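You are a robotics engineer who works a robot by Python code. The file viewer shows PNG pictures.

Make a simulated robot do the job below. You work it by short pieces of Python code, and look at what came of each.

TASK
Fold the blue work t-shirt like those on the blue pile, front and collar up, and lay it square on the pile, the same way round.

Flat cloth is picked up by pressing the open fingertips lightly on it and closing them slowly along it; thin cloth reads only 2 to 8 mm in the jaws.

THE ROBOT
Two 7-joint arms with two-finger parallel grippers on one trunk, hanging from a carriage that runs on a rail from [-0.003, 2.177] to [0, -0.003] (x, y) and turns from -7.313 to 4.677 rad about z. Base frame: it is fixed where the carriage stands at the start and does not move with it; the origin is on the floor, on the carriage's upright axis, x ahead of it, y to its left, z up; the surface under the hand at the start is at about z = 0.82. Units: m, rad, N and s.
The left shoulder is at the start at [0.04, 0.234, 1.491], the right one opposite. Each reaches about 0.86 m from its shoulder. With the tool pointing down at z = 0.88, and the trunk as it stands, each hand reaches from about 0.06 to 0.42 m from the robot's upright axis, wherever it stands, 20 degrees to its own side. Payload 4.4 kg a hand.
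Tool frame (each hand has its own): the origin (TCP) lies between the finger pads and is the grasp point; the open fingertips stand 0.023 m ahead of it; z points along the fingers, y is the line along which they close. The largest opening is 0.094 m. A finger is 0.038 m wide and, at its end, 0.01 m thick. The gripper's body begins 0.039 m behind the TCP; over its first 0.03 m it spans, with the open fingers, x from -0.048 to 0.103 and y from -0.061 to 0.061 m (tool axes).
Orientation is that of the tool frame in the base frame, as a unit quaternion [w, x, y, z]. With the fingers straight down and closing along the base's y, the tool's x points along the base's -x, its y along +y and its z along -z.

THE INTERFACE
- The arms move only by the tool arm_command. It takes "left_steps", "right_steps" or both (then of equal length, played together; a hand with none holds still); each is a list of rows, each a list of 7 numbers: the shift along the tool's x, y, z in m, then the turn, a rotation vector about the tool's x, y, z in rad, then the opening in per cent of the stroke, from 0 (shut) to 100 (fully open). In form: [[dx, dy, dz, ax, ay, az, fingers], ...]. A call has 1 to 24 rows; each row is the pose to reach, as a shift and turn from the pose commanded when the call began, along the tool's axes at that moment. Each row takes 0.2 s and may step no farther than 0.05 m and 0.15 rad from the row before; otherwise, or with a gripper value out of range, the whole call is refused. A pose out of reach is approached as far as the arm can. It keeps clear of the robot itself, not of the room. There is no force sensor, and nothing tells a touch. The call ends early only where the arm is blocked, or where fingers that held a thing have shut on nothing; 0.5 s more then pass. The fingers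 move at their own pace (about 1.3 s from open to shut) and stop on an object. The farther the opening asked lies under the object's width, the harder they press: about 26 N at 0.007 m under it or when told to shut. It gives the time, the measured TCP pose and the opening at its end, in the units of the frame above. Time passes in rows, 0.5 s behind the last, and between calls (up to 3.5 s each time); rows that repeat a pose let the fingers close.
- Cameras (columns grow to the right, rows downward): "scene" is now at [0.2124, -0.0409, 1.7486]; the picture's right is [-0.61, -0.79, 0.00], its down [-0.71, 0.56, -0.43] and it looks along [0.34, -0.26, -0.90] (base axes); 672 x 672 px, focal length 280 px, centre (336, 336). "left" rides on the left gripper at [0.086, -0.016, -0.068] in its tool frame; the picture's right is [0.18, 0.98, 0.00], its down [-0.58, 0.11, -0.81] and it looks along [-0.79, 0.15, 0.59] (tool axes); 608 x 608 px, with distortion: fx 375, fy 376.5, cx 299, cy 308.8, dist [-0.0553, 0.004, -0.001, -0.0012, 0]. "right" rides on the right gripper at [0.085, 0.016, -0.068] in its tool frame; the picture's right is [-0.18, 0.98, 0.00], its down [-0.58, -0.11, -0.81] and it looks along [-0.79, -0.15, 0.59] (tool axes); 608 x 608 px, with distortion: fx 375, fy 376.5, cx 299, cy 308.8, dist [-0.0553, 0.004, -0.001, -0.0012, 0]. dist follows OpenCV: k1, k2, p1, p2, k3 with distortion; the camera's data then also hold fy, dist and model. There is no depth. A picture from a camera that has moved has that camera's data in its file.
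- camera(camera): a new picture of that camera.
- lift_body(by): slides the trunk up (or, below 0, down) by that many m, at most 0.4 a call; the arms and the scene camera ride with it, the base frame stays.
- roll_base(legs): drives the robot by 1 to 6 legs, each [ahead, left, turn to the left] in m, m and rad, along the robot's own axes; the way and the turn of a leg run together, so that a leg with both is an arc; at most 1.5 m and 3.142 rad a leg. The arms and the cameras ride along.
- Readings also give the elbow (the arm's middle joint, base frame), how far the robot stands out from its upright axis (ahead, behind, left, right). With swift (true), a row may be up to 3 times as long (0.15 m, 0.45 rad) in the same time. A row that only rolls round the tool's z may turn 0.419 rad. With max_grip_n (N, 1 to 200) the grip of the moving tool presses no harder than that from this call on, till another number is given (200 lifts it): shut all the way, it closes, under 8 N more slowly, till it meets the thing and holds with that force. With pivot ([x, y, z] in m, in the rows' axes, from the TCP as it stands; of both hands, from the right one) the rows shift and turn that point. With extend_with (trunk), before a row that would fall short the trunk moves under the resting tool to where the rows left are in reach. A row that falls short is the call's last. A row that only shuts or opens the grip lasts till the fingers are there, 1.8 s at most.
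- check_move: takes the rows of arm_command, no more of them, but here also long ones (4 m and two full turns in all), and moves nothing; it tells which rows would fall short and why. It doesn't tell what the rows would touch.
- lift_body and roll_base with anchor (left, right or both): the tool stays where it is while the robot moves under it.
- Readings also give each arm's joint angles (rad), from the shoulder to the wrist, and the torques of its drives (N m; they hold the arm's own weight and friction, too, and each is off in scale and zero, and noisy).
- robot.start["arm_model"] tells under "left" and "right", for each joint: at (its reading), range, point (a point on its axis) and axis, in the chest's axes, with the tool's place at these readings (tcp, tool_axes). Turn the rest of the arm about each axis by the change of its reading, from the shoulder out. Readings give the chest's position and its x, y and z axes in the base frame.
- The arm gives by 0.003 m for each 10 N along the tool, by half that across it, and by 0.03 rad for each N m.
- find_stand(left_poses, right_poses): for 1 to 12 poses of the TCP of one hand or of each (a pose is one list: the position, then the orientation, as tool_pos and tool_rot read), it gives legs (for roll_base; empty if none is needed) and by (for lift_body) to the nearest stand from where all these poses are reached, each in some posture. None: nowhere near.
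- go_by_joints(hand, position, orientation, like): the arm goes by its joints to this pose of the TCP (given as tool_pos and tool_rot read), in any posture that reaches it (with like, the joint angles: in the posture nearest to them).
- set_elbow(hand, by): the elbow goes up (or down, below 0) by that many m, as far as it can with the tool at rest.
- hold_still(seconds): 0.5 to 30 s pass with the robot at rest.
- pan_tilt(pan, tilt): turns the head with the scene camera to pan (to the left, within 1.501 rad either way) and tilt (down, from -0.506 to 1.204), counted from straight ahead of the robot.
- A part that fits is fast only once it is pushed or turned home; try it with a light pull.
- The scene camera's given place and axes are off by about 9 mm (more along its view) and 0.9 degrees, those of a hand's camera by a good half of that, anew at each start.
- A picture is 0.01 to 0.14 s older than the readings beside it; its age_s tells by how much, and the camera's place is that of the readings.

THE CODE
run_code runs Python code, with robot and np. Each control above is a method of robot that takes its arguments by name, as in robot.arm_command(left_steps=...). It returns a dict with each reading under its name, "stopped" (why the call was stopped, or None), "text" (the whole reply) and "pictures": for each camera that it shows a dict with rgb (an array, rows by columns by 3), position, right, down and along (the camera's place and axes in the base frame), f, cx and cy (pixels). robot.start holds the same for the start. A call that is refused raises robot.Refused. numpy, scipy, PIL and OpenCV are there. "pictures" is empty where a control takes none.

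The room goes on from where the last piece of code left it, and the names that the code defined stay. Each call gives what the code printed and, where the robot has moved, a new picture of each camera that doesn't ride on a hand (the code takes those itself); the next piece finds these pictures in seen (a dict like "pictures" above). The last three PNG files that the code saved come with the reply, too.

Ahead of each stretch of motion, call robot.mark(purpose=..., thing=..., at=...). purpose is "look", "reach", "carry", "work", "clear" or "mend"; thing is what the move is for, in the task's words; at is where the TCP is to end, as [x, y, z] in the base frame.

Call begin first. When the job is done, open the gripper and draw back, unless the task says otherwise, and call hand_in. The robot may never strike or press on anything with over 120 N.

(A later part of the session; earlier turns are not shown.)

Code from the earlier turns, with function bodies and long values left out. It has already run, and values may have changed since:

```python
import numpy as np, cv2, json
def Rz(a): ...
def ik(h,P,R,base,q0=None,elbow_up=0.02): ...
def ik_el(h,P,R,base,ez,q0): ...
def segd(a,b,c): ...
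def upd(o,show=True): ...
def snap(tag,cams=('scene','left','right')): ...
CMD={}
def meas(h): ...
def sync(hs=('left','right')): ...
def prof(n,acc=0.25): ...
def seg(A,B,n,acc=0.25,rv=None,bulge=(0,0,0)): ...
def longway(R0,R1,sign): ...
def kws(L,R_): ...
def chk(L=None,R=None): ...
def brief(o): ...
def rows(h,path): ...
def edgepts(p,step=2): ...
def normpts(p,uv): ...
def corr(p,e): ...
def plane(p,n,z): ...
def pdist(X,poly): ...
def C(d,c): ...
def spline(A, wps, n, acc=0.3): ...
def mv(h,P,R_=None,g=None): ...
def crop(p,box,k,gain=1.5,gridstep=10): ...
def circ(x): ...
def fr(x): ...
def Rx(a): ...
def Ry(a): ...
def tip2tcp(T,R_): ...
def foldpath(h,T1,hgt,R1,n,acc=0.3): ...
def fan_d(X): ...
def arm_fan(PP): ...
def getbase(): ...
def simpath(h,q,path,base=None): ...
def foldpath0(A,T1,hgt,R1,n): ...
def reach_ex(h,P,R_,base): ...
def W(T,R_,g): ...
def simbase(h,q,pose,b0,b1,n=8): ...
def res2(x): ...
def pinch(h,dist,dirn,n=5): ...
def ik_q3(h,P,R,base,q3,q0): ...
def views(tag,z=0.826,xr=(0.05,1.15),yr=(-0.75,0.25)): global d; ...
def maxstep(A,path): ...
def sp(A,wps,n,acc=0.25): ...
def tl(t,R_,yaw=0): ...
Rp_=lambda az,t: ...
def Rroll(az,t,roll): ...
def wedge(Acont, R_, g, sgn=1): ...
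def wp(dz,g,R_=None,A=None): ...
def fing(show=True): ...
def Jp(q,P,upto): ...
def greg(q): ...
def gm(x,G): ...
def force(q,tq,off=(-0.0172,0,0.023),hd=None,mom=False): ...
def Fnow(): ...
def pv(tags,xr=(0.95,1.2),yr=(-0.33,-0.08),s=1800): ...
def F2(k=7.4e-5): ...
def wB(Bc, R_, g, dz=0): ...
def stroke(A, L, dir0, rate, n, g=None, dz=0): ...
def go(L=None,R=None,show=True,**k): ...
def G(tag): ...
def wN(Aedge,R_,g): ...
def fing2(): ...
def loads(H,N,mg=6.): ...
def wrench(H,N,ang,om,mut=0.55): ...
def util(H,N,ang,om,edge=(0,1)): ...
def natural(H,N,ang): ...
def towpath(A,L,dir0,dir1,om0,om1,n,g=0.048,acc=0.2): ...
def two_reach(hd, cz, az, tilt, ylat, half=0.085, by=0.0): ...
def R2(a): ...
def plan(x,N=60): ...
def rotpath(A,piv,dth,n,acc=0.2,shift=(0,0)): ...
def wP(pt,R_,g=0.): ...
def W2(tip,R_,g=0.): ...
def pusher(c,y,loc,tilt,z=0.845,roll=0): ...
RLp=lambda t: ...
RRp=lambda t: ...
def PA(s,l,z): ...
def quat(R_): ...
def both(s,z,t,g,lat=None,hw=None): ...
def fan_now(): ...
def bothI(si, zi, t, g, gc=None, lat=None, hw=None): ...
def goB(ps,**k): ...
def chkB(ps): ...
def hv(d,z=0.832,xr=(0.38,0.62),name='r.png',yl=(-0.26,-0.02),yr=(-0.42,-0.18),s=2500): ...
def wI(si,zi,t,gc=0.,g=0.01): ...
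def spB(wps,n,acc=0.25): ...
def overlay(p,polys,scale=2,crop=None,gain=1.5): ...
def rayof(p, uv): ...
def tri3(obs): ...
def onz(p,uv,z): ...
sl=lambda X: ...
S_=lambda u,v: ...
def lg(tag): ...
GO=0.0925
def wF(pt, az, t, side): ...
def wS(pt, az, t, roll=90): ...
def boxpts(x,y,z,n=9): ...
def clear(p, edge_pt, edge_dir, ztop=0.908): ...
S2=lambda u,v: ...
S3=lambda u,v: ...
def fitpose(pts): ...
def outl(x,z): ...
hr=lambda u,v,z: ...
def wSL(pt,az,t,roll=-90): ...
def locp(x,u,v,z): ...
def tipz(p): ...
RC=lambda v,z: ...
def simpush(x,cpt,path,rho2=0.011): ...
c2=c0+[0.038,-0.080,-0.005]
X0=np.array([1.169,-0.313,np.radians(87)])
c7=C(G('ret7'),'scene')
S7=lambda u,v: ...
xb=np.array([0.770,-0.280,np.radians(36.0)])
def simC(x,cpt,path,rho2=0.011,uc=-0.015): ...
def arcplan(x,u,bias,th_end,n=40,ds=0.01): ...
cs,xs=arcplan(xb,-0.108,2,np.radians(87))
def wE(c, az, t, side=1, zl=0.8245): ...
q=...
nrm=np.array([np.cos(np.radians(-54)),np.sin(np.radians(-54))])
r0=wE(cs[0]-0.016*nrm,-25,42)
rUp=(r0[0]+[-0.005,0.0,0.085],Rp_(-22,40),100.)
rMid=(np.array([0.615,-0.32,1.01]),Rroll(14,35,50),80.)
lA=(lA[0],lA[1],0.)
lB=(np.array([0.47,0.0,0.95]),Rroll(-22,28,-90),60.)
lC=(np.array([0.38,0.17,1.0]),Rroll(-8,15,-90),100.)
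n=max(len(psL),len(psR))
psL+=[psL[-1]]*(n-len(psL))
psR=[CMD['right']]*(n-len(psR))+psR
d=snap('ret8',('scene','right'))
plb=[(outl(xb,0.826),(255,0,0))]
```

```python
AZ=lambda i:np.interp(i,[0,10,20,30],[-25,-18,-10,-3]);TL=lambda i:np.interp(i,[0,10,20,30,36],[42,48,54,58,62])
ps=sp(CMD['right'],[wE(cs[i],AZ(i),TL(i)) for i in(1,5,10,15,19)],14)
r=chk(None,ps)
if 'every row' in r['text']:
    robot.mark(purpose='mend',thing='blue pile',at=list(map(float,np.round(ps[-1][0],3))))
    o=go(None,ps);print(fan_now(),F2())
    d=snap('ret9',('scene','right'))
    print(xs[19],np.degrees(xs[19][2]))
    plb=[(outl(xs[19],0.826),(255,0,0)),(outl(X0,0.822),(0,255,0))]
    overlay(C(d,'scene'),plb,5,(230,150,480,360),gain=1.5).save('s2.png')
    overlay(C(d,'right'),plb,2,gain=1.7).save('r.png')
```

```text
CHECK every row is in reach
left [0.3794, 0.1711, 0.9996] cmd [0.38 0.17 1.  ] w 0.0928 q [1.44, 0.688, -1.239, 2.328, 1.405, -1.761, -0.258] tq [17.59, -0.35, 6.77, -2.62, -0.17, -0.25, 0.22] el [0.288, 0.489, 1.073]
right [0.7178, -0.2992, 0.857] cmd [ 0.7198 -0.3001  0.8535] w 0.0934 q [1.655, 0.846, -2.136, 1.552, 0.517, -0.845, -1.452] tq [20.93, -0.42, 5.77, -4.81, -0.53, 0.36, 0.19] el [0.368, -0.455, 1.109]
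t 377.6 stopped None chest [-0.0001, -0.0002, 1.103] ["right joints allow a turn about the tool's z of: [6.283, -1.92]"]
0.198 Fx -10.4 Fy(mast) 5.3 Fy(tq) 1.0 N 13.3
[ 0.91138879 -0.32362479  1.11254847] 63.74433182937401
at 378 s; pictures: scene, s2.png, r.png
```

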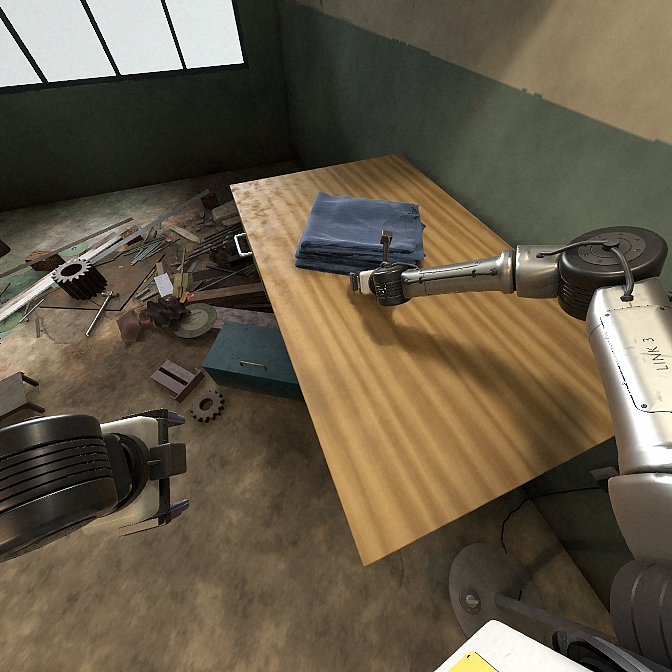

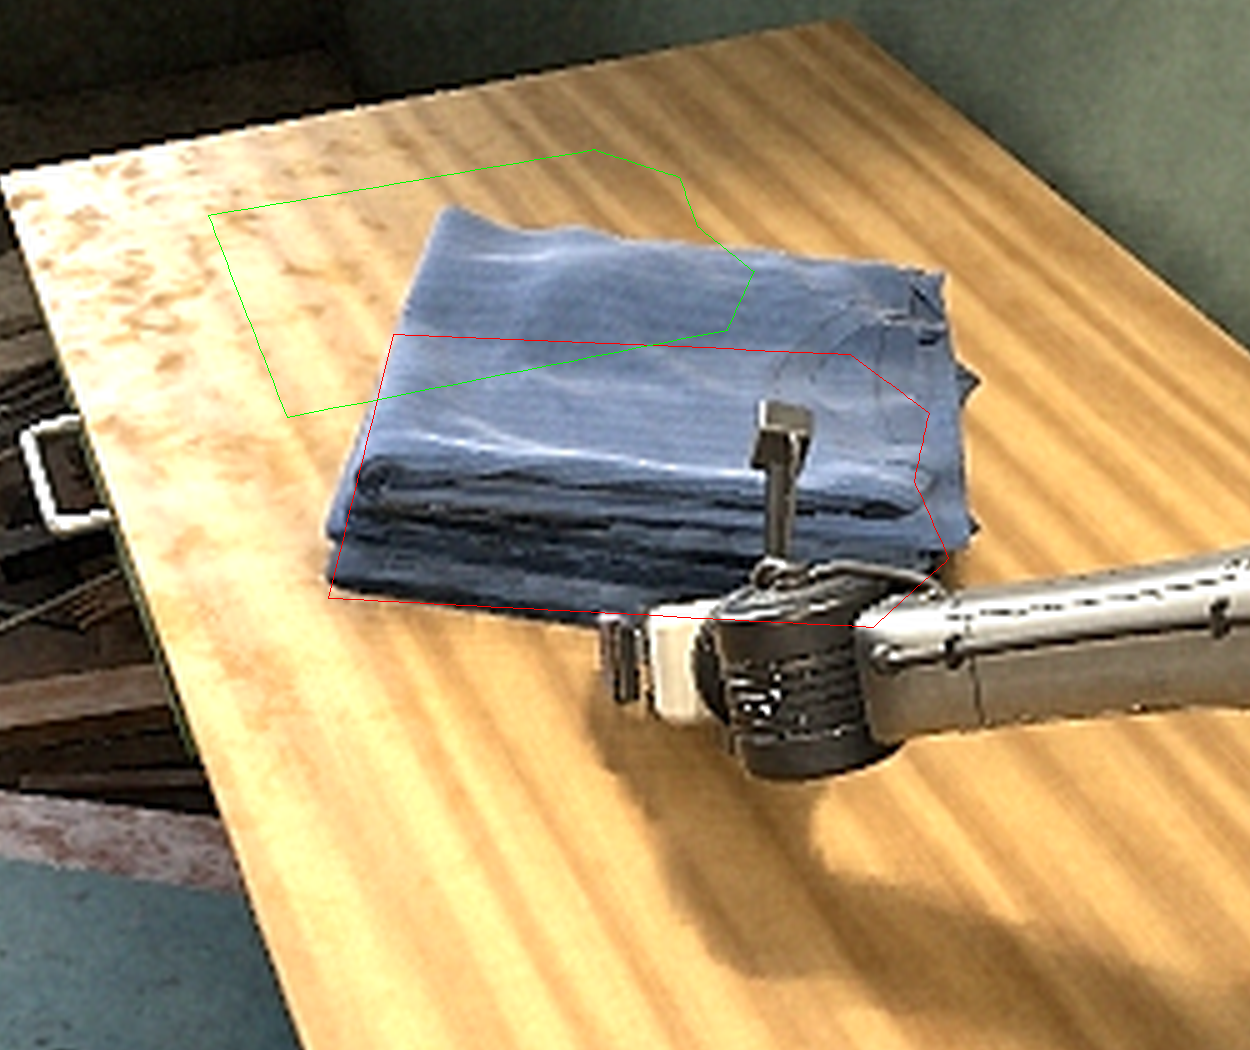

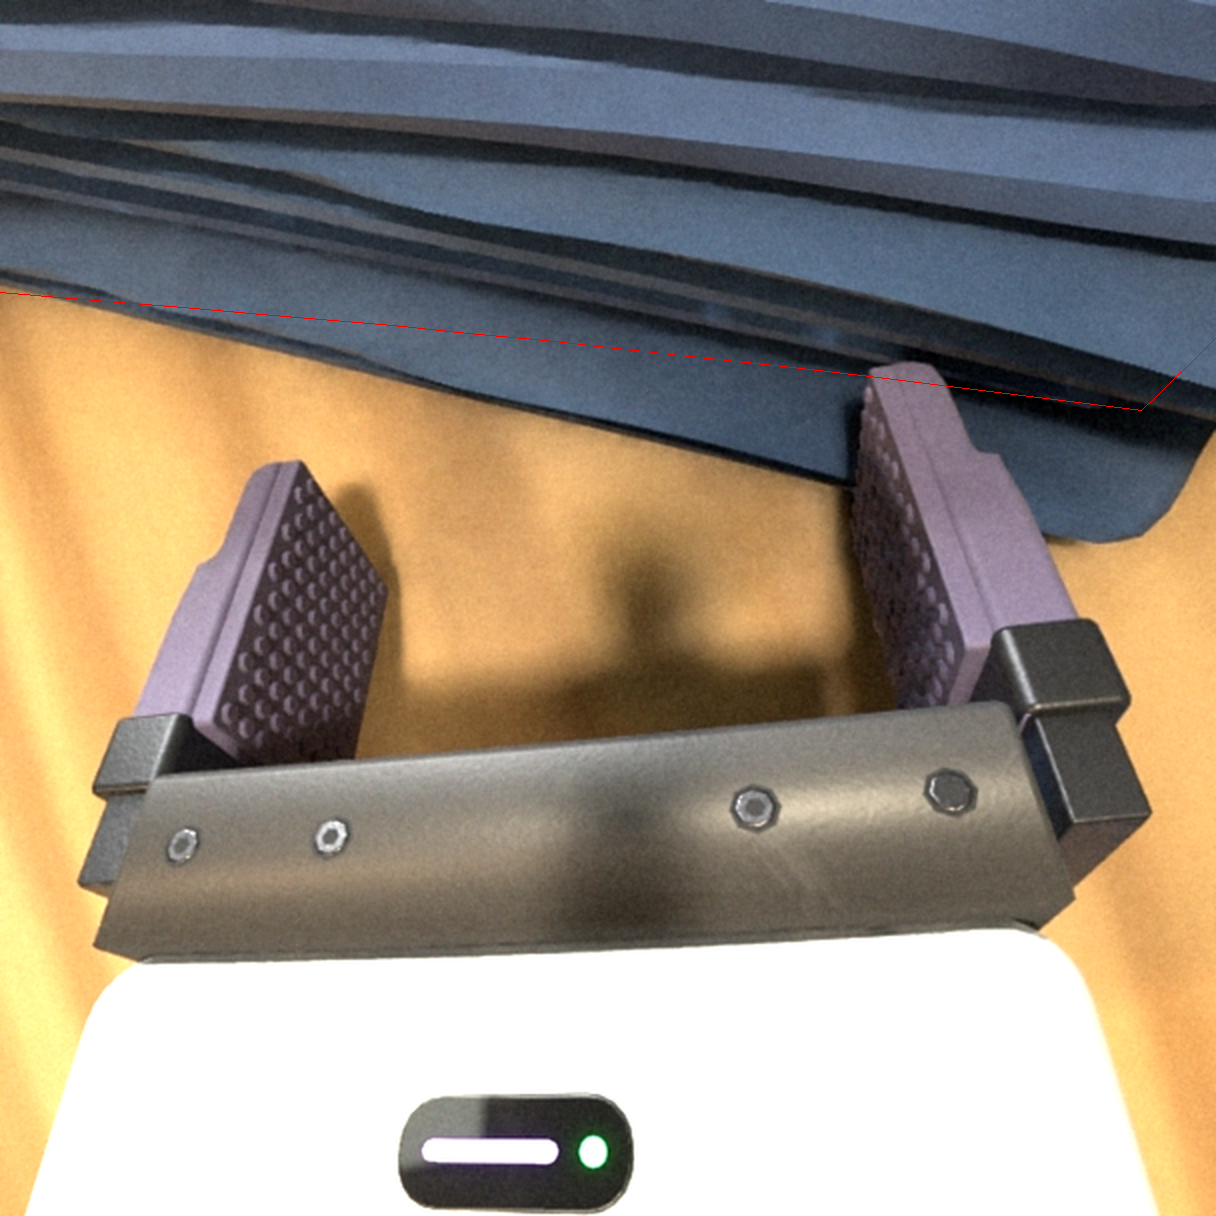

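```python
c9=C(d,'scene');r9=C(d,'right');S9=lambda u,v:(u/5+230-0.5,v/5+150-0.5)
hr=lambda p,u,v,z:onz(p,(u/2-0.5,v/2-0.5),z)
fl=onz(c9,S9(327,583),0.829);e1_=hr(r9,0,278,0.829);e2_=hr(r9,850,487,0.829);sL=hr(r9,1140,545,0.829)
print(fl,e1_,e2_,sL,np.degrees(np.arctan2(*(e1_-e2_)[1::-1])),np.degrees(np.arctan2(*(fl-sL)[1::-1])))
m1=hr(r9,0,195,0.846);m2=hr(r9,1100,408,0.846);print('mid',m1,m2,np.degrees(np.arctan2(*(m1-m2)[1::-1])))
xb,res=fitpose([('fL',fl),('sL',sL)]);print(xb,np.degrees(xb[2]),res)
P_,R_=meas('right');tipc=P_+R_@[0.0,GO/2+0.008,0.023];print(tipc,(tipc[:2]-xb[:2])@R2(xb[2]))
for nm,uv,z in(('pk fL',(365,465),0.903),('pk fR',(448,205),0.907),('hemR',(945,273),0.882),('hemL',(968,545),0.882),('top nR',(980,381),0.864),('top nL',(980,527),0.864),('mid/top fL',(326,532),0.85)):
    X=onz(c9,S9(*uv),z);print(nm,np.round((X[:2]-xb[:2])@R2(xb[2]),3))
```

```text
[ 0.86875352 -0.12643524  0.829     ] [ 0.8311106  -0.18673666  0.829     ] [ 0.72417896 -0.3481986   0.829     ] [ 0.69730895 -0.39513499  0.829     ] 56.48462793673973 57.45998316943081
mid [ 0.83376708 -0.20631454  0.846     ] [ 0.72226974 -0.38650934  0.846     ] 58.25243391945992
[ 0.89710734 -0.33297855  1.00286597] 57.45998743771399 [-0.002 -0.002  0.002  0.002]
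[ 0.72501968 -0.35621185  0.84397741] [-0.11215001  0.13257573]
pk fL [0.132 0.121]
pk fR [ 0.148 -0.147]
hemR [-0.176 -0.17 ]
hemL [-0.194  0.1  ]
top nR [-0.203 -0.082]
top nL [-0.205  0.06 ]
mid/top fL [0.162 0.116]
at 378 s; pictures: none, as the robot has not moved
```

```python
def wB(c,az,t,side=1,zl=0.8245):
    # open jaws, roll 0; the point of the right (side 1) fingertip's edge, or the middle (0), that meets the bottom shirt's upper rim, at c
    R_=Rp_(az,t);xx=-0.019+(0.839-zl)/np.sin(np.radians(t))
    return (np.r_[c[:2],0.839]-R_@np.array([xx,side*(GO/2+0.008),0.023]),R_,100.)
cs,xs=arcplan(xb,-0.112,0,np.radians(87));print(len(cs),np.round(cs[[0,6,12,-1]],3),np.round(xs[-1],3))
for i in range(12,len(cs)):
    p=wB(cs[i],-3,64);print(i,np.round(cs[i],3),round(np.degrees(xs[i][2]),1),round(reach_ex('right',p[0],p[1],getbase()),3),np.round(clear(p,np.r_[cs[i],0],0)[1],4))
iE=max(i for i in range(len(cs)) if reach_ex('right',*wB(cs[i],-3,64)[:2],getbase())<0.688)
ps=sp(CMD['right'],[wB(cs[2],-10,60),wB(cs[6],-8,63),wB(cs[11],-5,64),wB(cs[iE],-3,64)],13)
print(iE,min(clear(p,np.zeros(3),0)[1] for p in ps),min((p[0]+p[1]@[-0.019,y,0.023])[2] for p in ps for y in(-0.056,0.056)))
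r=chk(None,ps)
```

```text
22 [[ 0.72  -0.353]
 [ 0.772 -0.382]
 [ 0.828 -0.403]
 [ 0.917 -0.418]] [ 1.061 -0.313  1.524]
12 [ 0.828 -0.403] 74.5 0.634 0.8256
13 [ 0.838 -0.405] 75.9 0.644 0.8256
14 [ 0.848 -0.408] 77.4 0.653 0.8256
15 [ 0.857 -0.41 ] 78.8 0.663 0.8256
16 [ 0.867 -0.412] 80.2 0.672 0.8256
17 [ 0.877 -0.414] 81.6 0.682 0.8256
18 [ 0.887 -0.415] 83.0 0.692 0.8256
19 [ 0.897 -0.416] 84.5 0.701 0.8256
20 [ 0.907 -0.417] 85.9 0.711 0.8256
21 [ 0.917 -0.418] 87.3 0.721 0.8256
17 0.8256074728001453 0.8244707810320034
CHECK every row is in reach
at 378 s; pictures: scene
```

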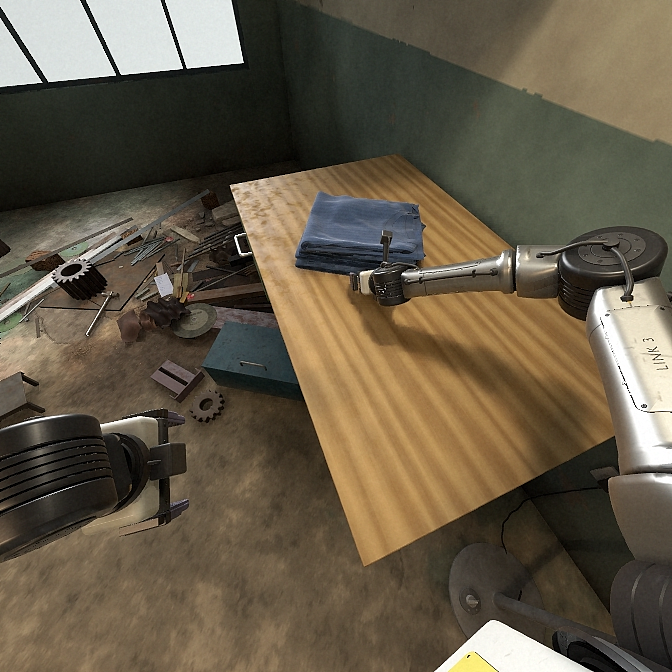

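```python
robot.mark(purpose='mend',thing='blue pile',at=list(map(float,np.round(ps[-1][0],3))))
o=go(None,ps);print(fan_now(),F2())
d=snap('ret10',('scene','right'))
print(xs[iE],np.degrees(xs[iE][2]))
plb=[(outl(xs[iE],0.826),(255,0,0)),(outl(X0,0.822),(0,255,0))]
overlay(C(d,'scene'),plb,6,(230,150,440,320),gain=1.5).save('s2.png')
overlay(C(d,'right'),plb,2,gain=1.7).save('r.png')
```

```text
left [0.3795, 0.1708, 0.9997] cmd [0.38 0.17 1.  ] w 0.0928 q [1.44, 0.688, -1.239, 2.328, 1.407, -1.761, -0.258] tq [17.29, -0.12, 7.3, -2.58, -0.06, -0.29, 0.22] el [0.288, 0.489, 1.073]
right [0.8596, -0.3601, 0.8538] cmd [ 0.8605 -0.3584  0.8517] w 0.0941 q [1.492, 0.564, -2.222, 0.684, 0.489, -0.185, -1.449] tq [26.99, -0.29, 4.92, -4.33, -0.11, 0.79, 0.28] el [0.416, -0.364, 1.058]
t 380.5 stopped None chest [0.0, -0.0005, 1.103] ["right joints allow a turn about the tool's z of: [6.283, -2.269]"]
0.198 Fx -7.7 Fy(mast) 2.4 Fy(tq) -3.2 N 8.0
[ 1.03096924 -0.32301045  1.42442694] 81.61365179511687
at 381 s; pictures: scene, s2.png, r.png
```

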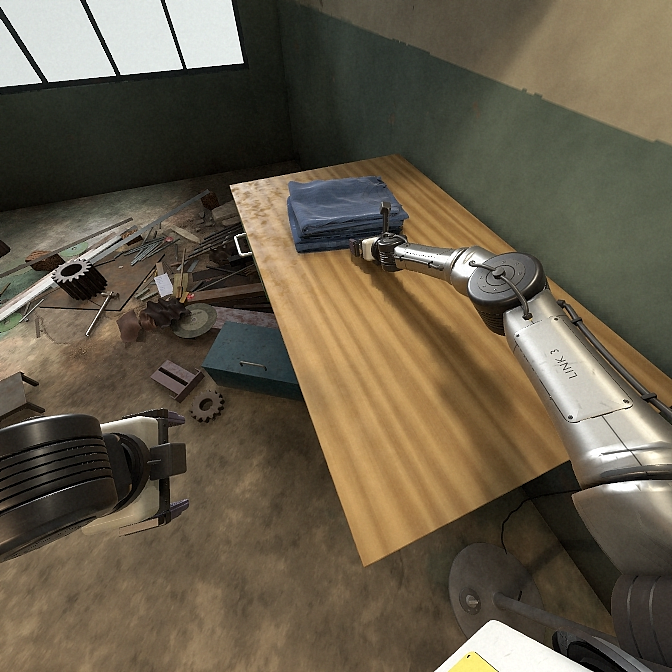

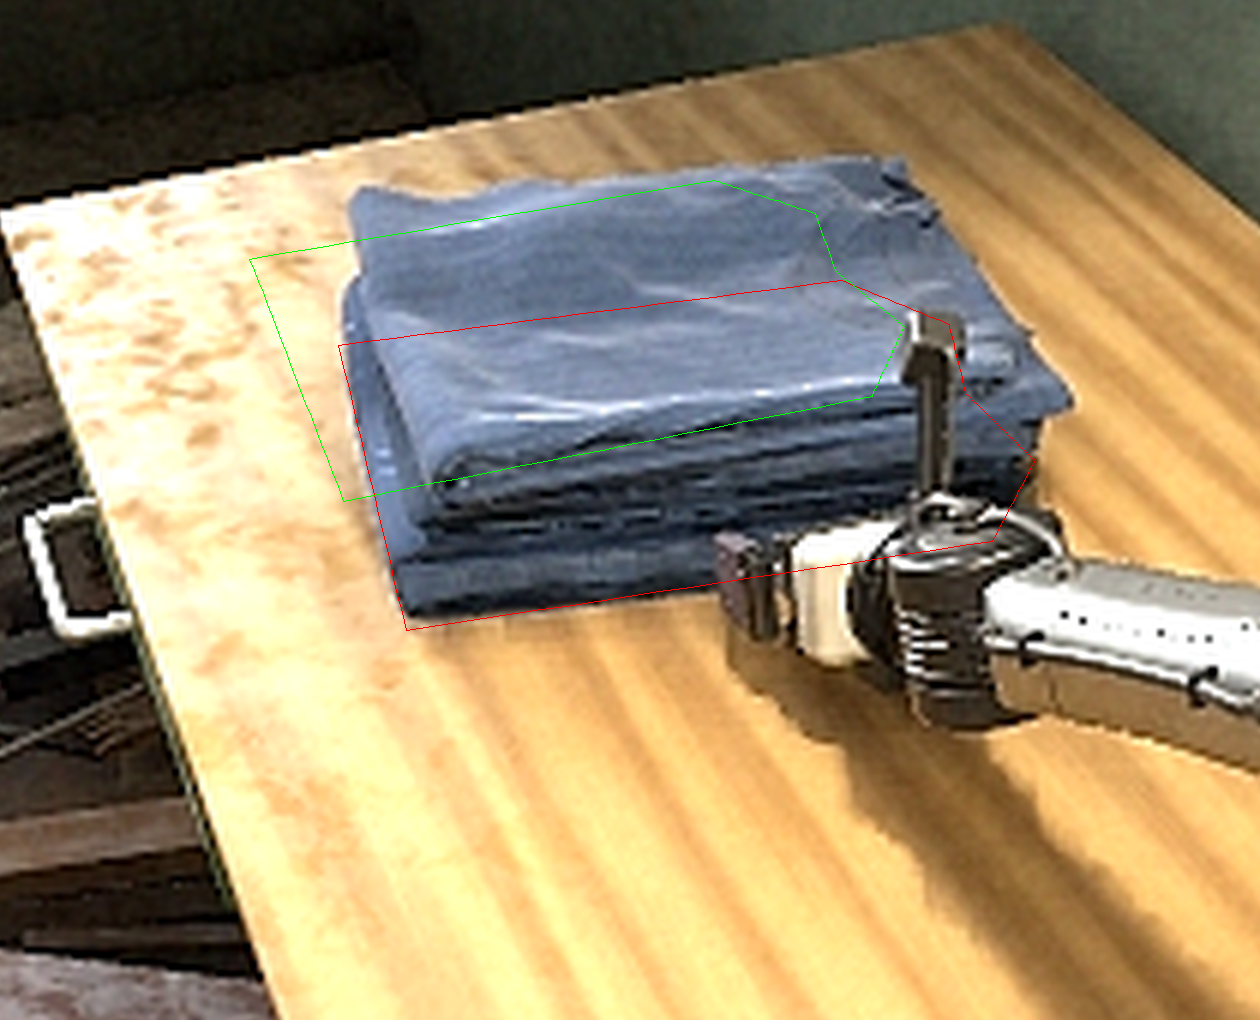

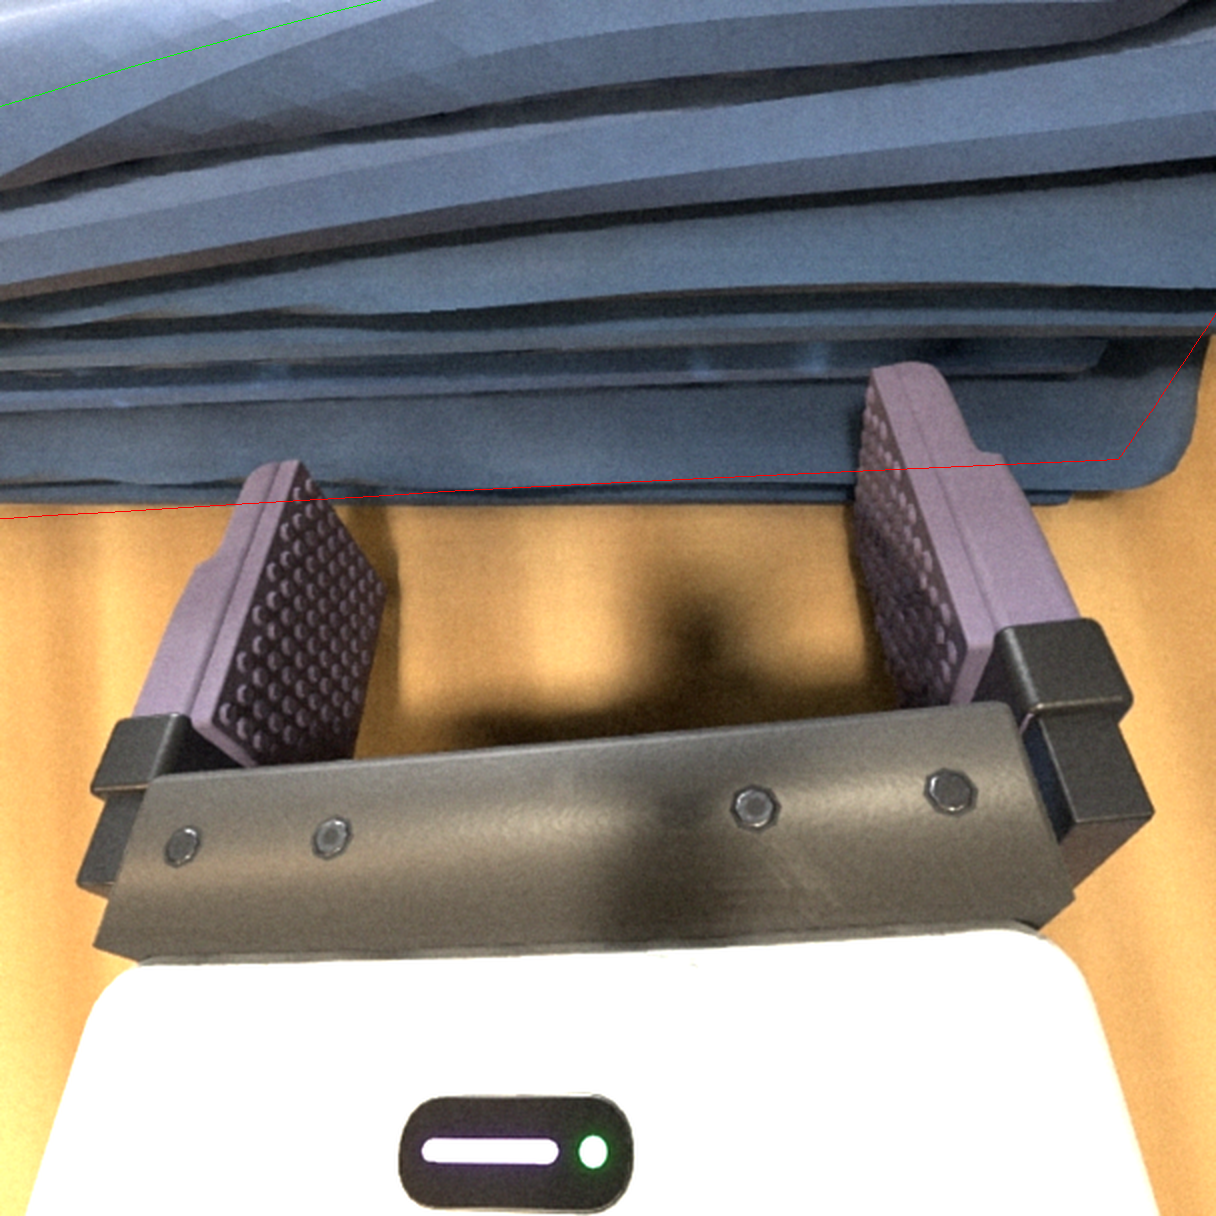

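```python
c10=C(d,'scene');r10=C(d,'right');S10=lambda u,v:(u/6+230-0.5,v/6+150-0.5)
fl=onz(c10,S10(405,607),0.829);e1_=hr(r10,0,492,0.829);e2_=hr(r10,850,494,0.829);sL=hr(r10,1160,490,0.829)
print(fl,e1_,e2_,sL,np.degrees(np.arctan2(*(e1_-e2_)[1::-1])))
xb,res=fitpose([('fL',fl),('sL',sL)]);print(xb,np.degrees(xb[2]),res)
P0,R0,_=CMD['right'];back=(P0+[-0.016,0.002,0.012],R0,100.)
robot.mark(purpose='mend',thing='blue pile',at=list(map(float,np.round(back[0],3))))
o=go(None,seg(CMD['right'],back,2,0),False)
if not o['bad']:
    o=robot.roll_base(legs=[[0,0,float(np.radians(47.5))]],anchor='right');upd(o,False);sync();brief(o);print(fan_now(),np.degrees(getbase()[1]))
    if not o['stopped']:
        o=robot.lift_body(by=-0.065,anchor='right');upd(o,False);sync();brief(o)
        o=robot.pan_tilt(pan=-1.3,tilt=0.75);upd(o,False)
d=snap('ret11',('scene','right'))
plb=[(outl(xb,0.826),(255,0,0)),(outl(X0,0.822),(0,255,0))]
overlay(C(d,'scene'),plb,2,gain=1.3).save('s2.png')
overlay(C(d,'right'),plb,1,gain=1.7).save('r.png')
```

```text
[ 0.93410423 -0.1529734   0.829     ] [ 0.91543244 -0.21961109  0.829     ] [ 0.87636553 -0.40773938  0.829     ] [ 0.86670759 -0.46247568  0.829     ] 78.26863305823927
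[ 1.03242106 -0.33596017  1.35638554] 77.71516696605919 [-0.    -0.002  0.     0.002]
left [0.1266, 0.3966, 0.9996] cmd [0.1266 0.3966 0.9996] w 0.0928 q [1.445, 0.689, -1.236, 2.328, 1.414, -1.765, -0.26] tq [17.27, -0.38, 7.28, -2.94, -0.16, -0.16, 0.21] el [-0.171, 0.541, 1.072]
right [0.8478, -0.3496, 0.8635] cmd [ 0.8478 -0.3496  0.8635] w 0.0938 q [1.566, 2.026, -2.063, 1.438, 0.061, -0.353, -1.372] tq [-1.66, -0.26, 8.03, -1.86, -0.6, -0.14, -0.05] el [0.421, -0.415, 1.086]
t 388.7 stopped None chest [0.0001, -0.0004, 1.1003] []
0.331 55.17837392439296
left [0.1265, 0.3968, 0.9348] cmd [0.1265 0.3968 0.9348] w 0.0928 q [1.443, 0.688, -1.232, 2.327, 1.412, -1.766, -0.26] tq [17.4, 0.31, 6.2, -2.91, -0.2, -0.08, 0.23] el [-0.171, 0.541, 1.006]
right [0.8475, -0.3498, 0.864] cmd [ 0.8475 -0.3498  0.864 ] w 0.0938 q [1.278, 2.065, -1.778, 1.513, 0.276, -0.353, -1.485] tq [-2.45, 4.96, 8.33, -3.01, -0.6, 0.0, -0.04] el [0.415, -0.418, 1.073]
t 390.4 stopped None chest [0.0001, -0.0003, 1.0352] []
at 392 s; pictures: scene, s2.png, r.png
```

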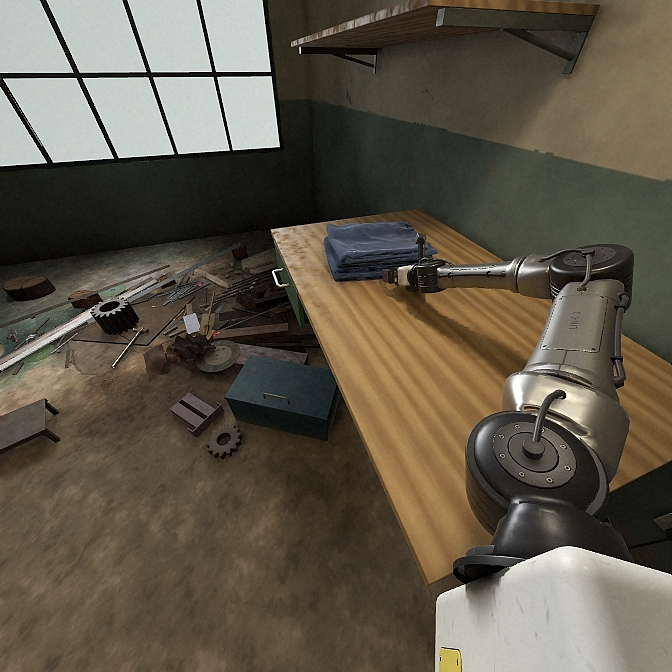

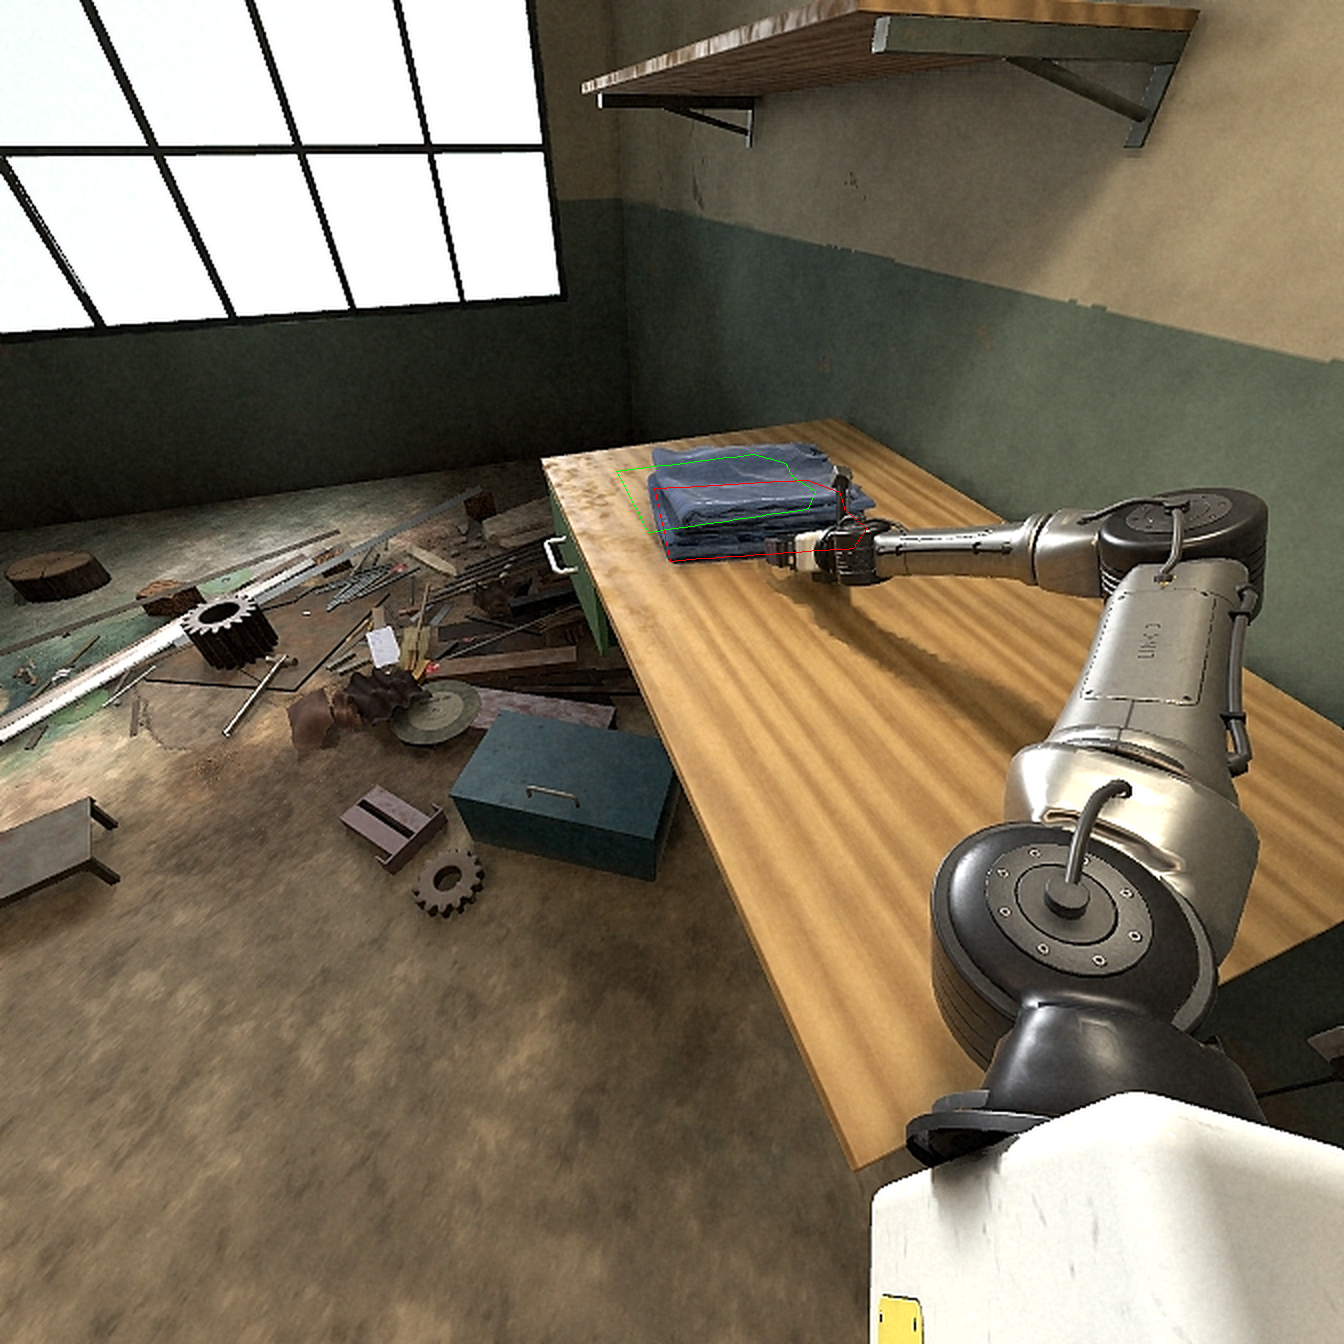

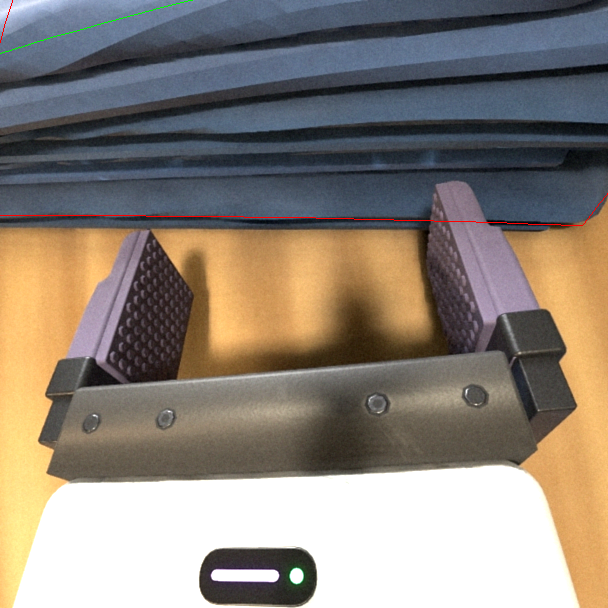

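```python
XT=np.array([1.159,-0.306,np.radians(87)]);uu=-0.107
cs,xs=arcplan(xb,uu,-4,np.radians(86.5));print(np.round(cs,3),np.round(xs[-1],3))
cE=locp(XT,uu,0.137,0)[:2];print(cE)
wps=[wB(cs[0]+[-0.006,0.001],-3,64),wB(cs[len(cs)//2],-3,64),wB(cs[-1],-3,64),wB(cE,-3,64.5)]
print([round(reach_ex('right',p[0],p[1],getbase()),3) for p in wps])
ps=sp(CMD['right'],wps,14)
print(min(clear(p,np.zeros(3),0)[1] for p in ps),[round(float((p[0]+p[1]@[-0.019,0.056,0.023])[2]),4) for p in ps],[round(float(p[0][0]),3) for p in ps])
r=chk(None,ps)
```

```text
[[ 0.874 -0.411]
 [ 0.884 -0.412]
 [ 0.894 -0.414]
 [ 0.904 -0.415]
 [ 0.914 -0.415]
 [ 0.924 -0.416]
 [ 0.934 -0.416]
 [ 0.944 -0.417]
 [ 0.954 -0.416]] [ 1.097 -0.315  1.529]
[ 1.01658781 -0.40568333]
[np.float64(0.561), np.float64(0.603), np.float64(0.64), np.float64(0.693)]
0.8250167147559684 [0.834, 0.8268, 0.8245, 0.8245, 0.8245, 0.8245, 0.8245, 0.8245, 0.8245, 0.8245, 0.8245, 0.8245, 0.8245, 0.8245] [0.848, 0.85, 0.855, 0.869, 0.887, 0.903, 0.919, 0.935, 0.95, 0.965, 0.98, 0.991, 0.998, 1.0]
CHECK every row is in reach
at 392 s; pictures: scene
```

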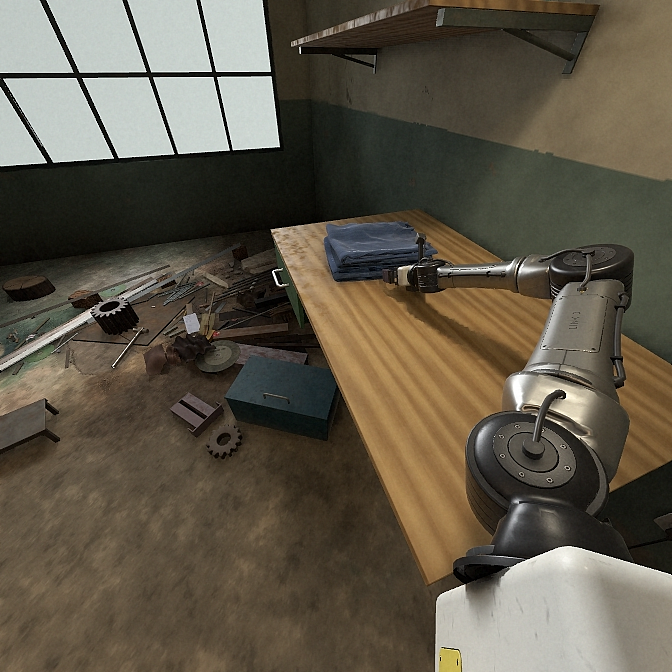

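```python
robot.mark(purpose='mend',thing='blue pile',at=list(map(float,np.round(ps[-1][0],3))))
o=go(None,ps);print(fan_now(),F2())
d=snap('ret12',('scene','right'))
plb=[(outl(X0,0.822),(0,255,0)),(outl(X0,0.874),(255,255,0))]
overlay(C(d,'scene'),plb,8,(285,190,455,300),gain=1.6).save('s2.png')
overlay(C(d,'right'),plb,2,gain=1.7).save('r.png')
```

```text
left [0.1265, 0.3964, 0.9343] cmd [0.1265 0.3968 0.9348] w 0.0928 q [1.443, 0.688, -1.232, 2.327, 1.414, -1.766, -0.26] tq [15.84, -0.05, 6.58, -3.18, -0.01, -0.23, 0.26] el [-0.171, 0.541, 1.006]
right [0.9989, -0.3515, 0.8538] cmd [ 1.     -0.3505  0.8516] w 0.0938 q [0.326, 1.52, -0.799, 0.546, -0.979, 0.171, -0.215] tq [4.41, 15.02, 3.59, -3.05, -0.29, -0.13, -0.5] el [0.541, -0.286, 1.003]
t 396.6 stopped None chest [0.0001, -0.0007, 1.0346] ["right joints allow a turn about the tool's z of: [3.316, -2.967]"]
0.392 Fx -11.6 Fy(mast) 1.9 Fy(tq) 0.3 N 13.4
at 397 s; pictures: scene, s2.png, r.png
```

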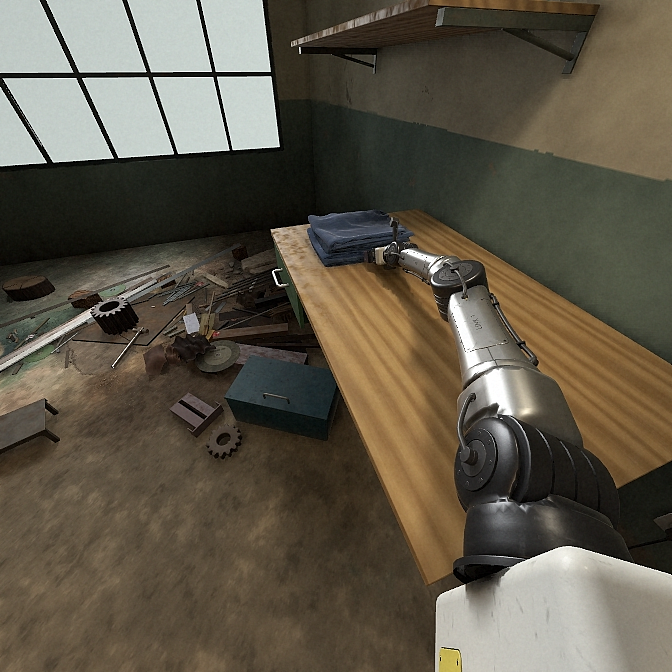

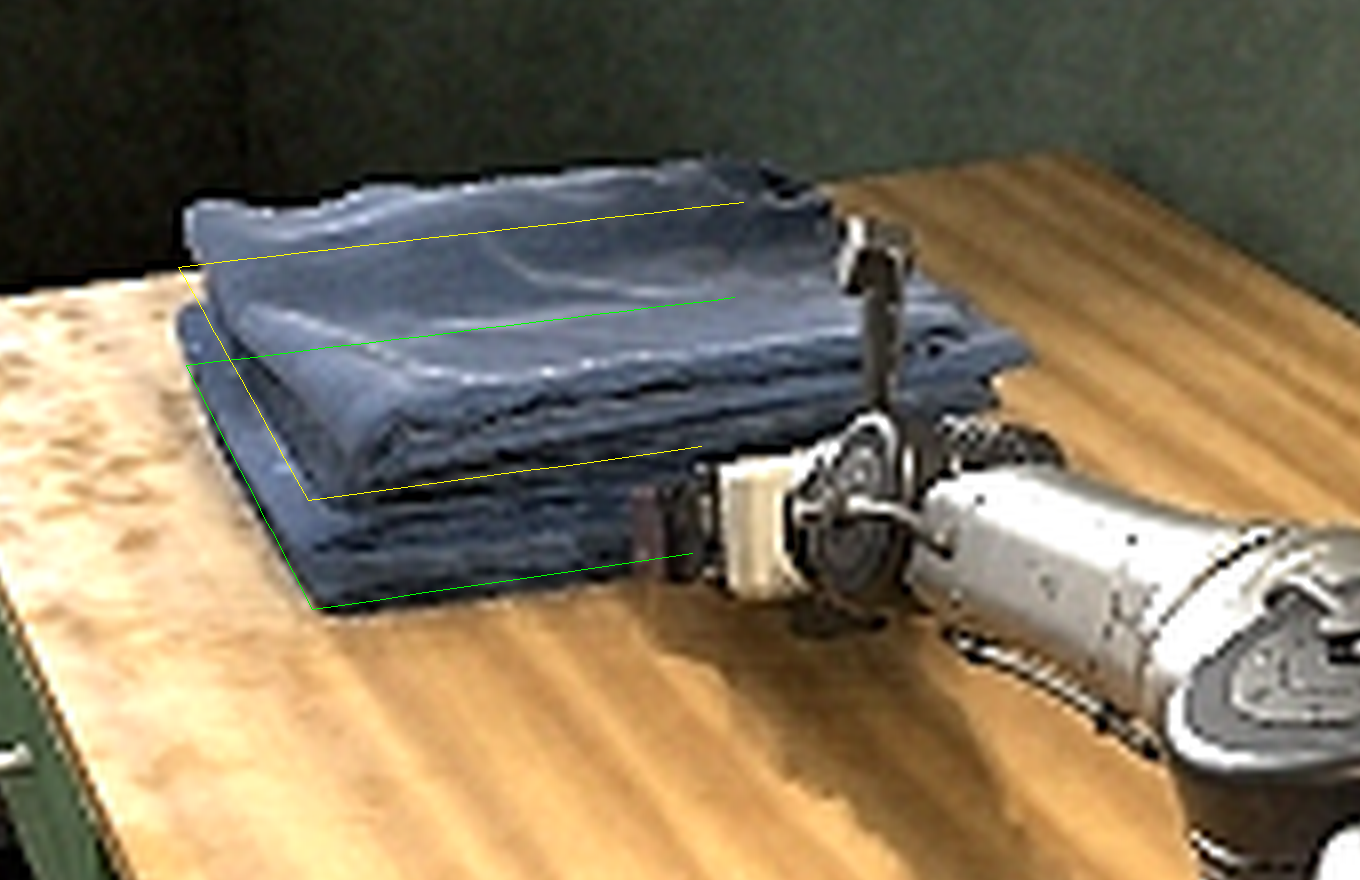

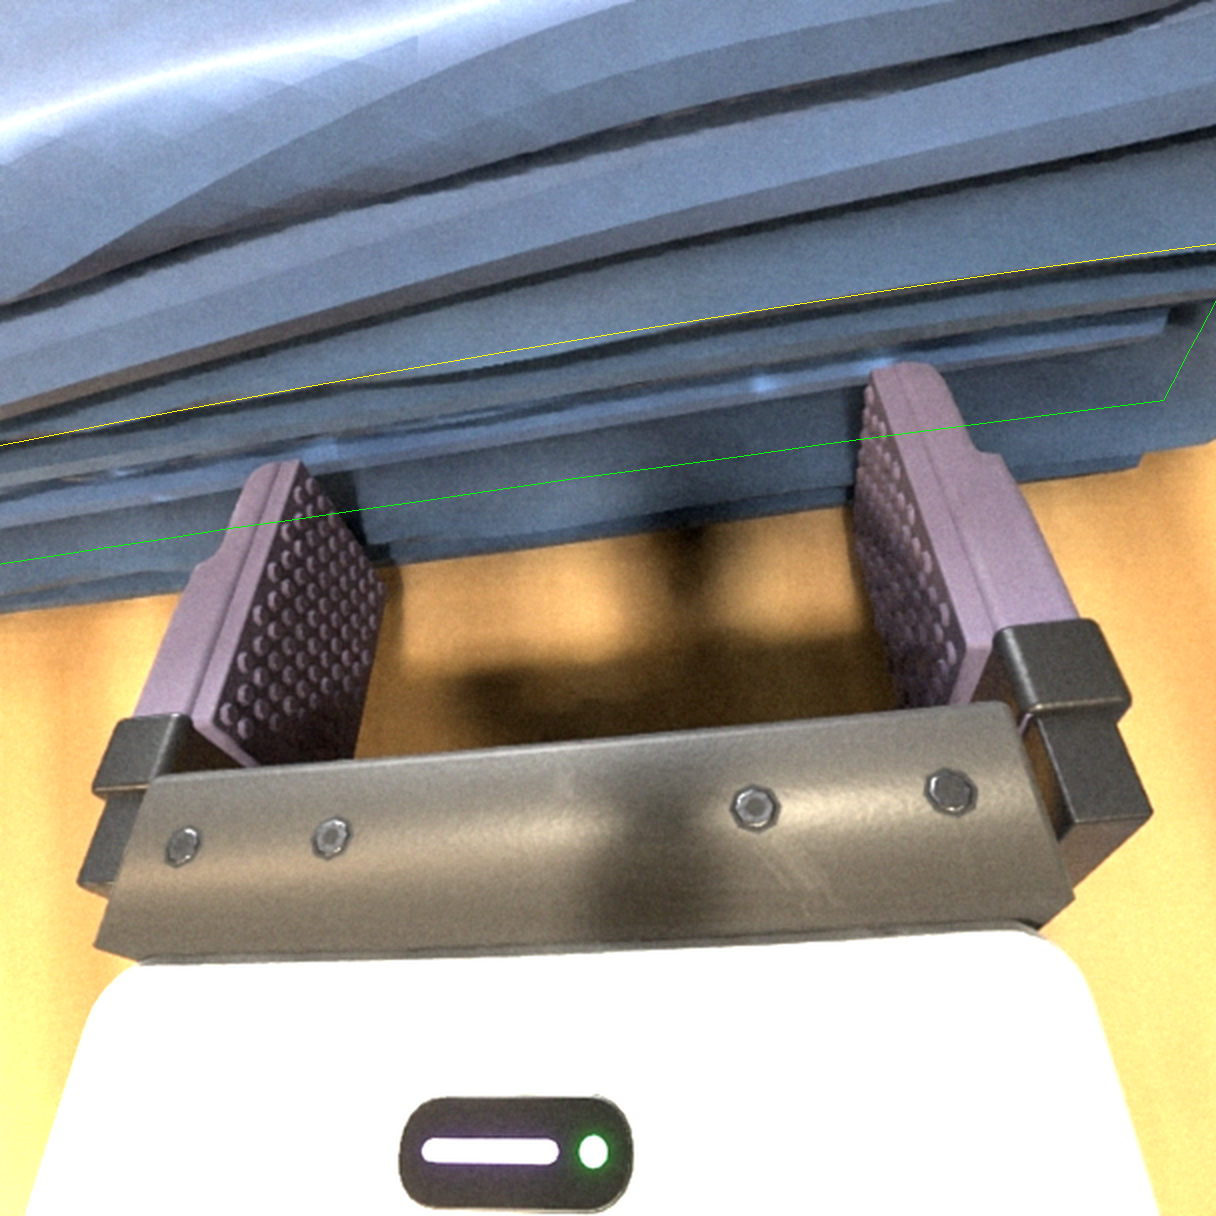

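```python
P0,R0,_=CMD['right']
wps=[(P0+[-0.035,0.002,0.012],R0,100.),(np.array([0.91,-0.335,0.97]),Rp_(-3,70),100.),(np.array([0.85,-0.315,1.10]),Rp_(-3,78),100.)]
ps=sp(CMD['right'],wps,10)
r=chk(None,ps)
if 'every row' in r['text']:
    robot.mark(purpose='clear',thing='blue pile',at=list(map(float,np.round(ps[-1][0],3))))
    o=go(None,ps);print(fan_now())
    d=snap('fin',('scene','right'))
    overlay(C(d,'scene'),plb,2,gain=1.3).save('s2.png')
    overlay(C(d,'right'),plb,2,gain=1.5).save('r.png')
```

```text
CHECK every row is in reach
left [0.1264, 0.3969, 0.9345] cmd [0.1265 0.3968 0.9348] w 0.0928 q [1.443, 0.688, -1.232, 2.327, 1.414, -1.766, -0.26] tq [16.75, -0.25, 6.89, -3.0, -0.11, -0.35, 0.3] el [-0.171, 0.541, 1.006]
right [0.8501, -0.3146, 1.0995] cmd [ 0.85  -0.315  1.1  ] w 0.0938 q [0.12, 2.456, -1.243, 1.625, -0.492, -0.429, 0.073] tq [3.81, 15.89, 3.71, -10.89, -0.29, -1.4, -0.06] el [0.4159, -0.268, 1.305]
t 399.1 stopped None chest [0.0001, -0.0003, 1.0345] ["right joints allow a turn about the tool's z of: [5.934, -3.84]"]
0.385
at 399 s; pictures: scene, s2.png, r.png
```

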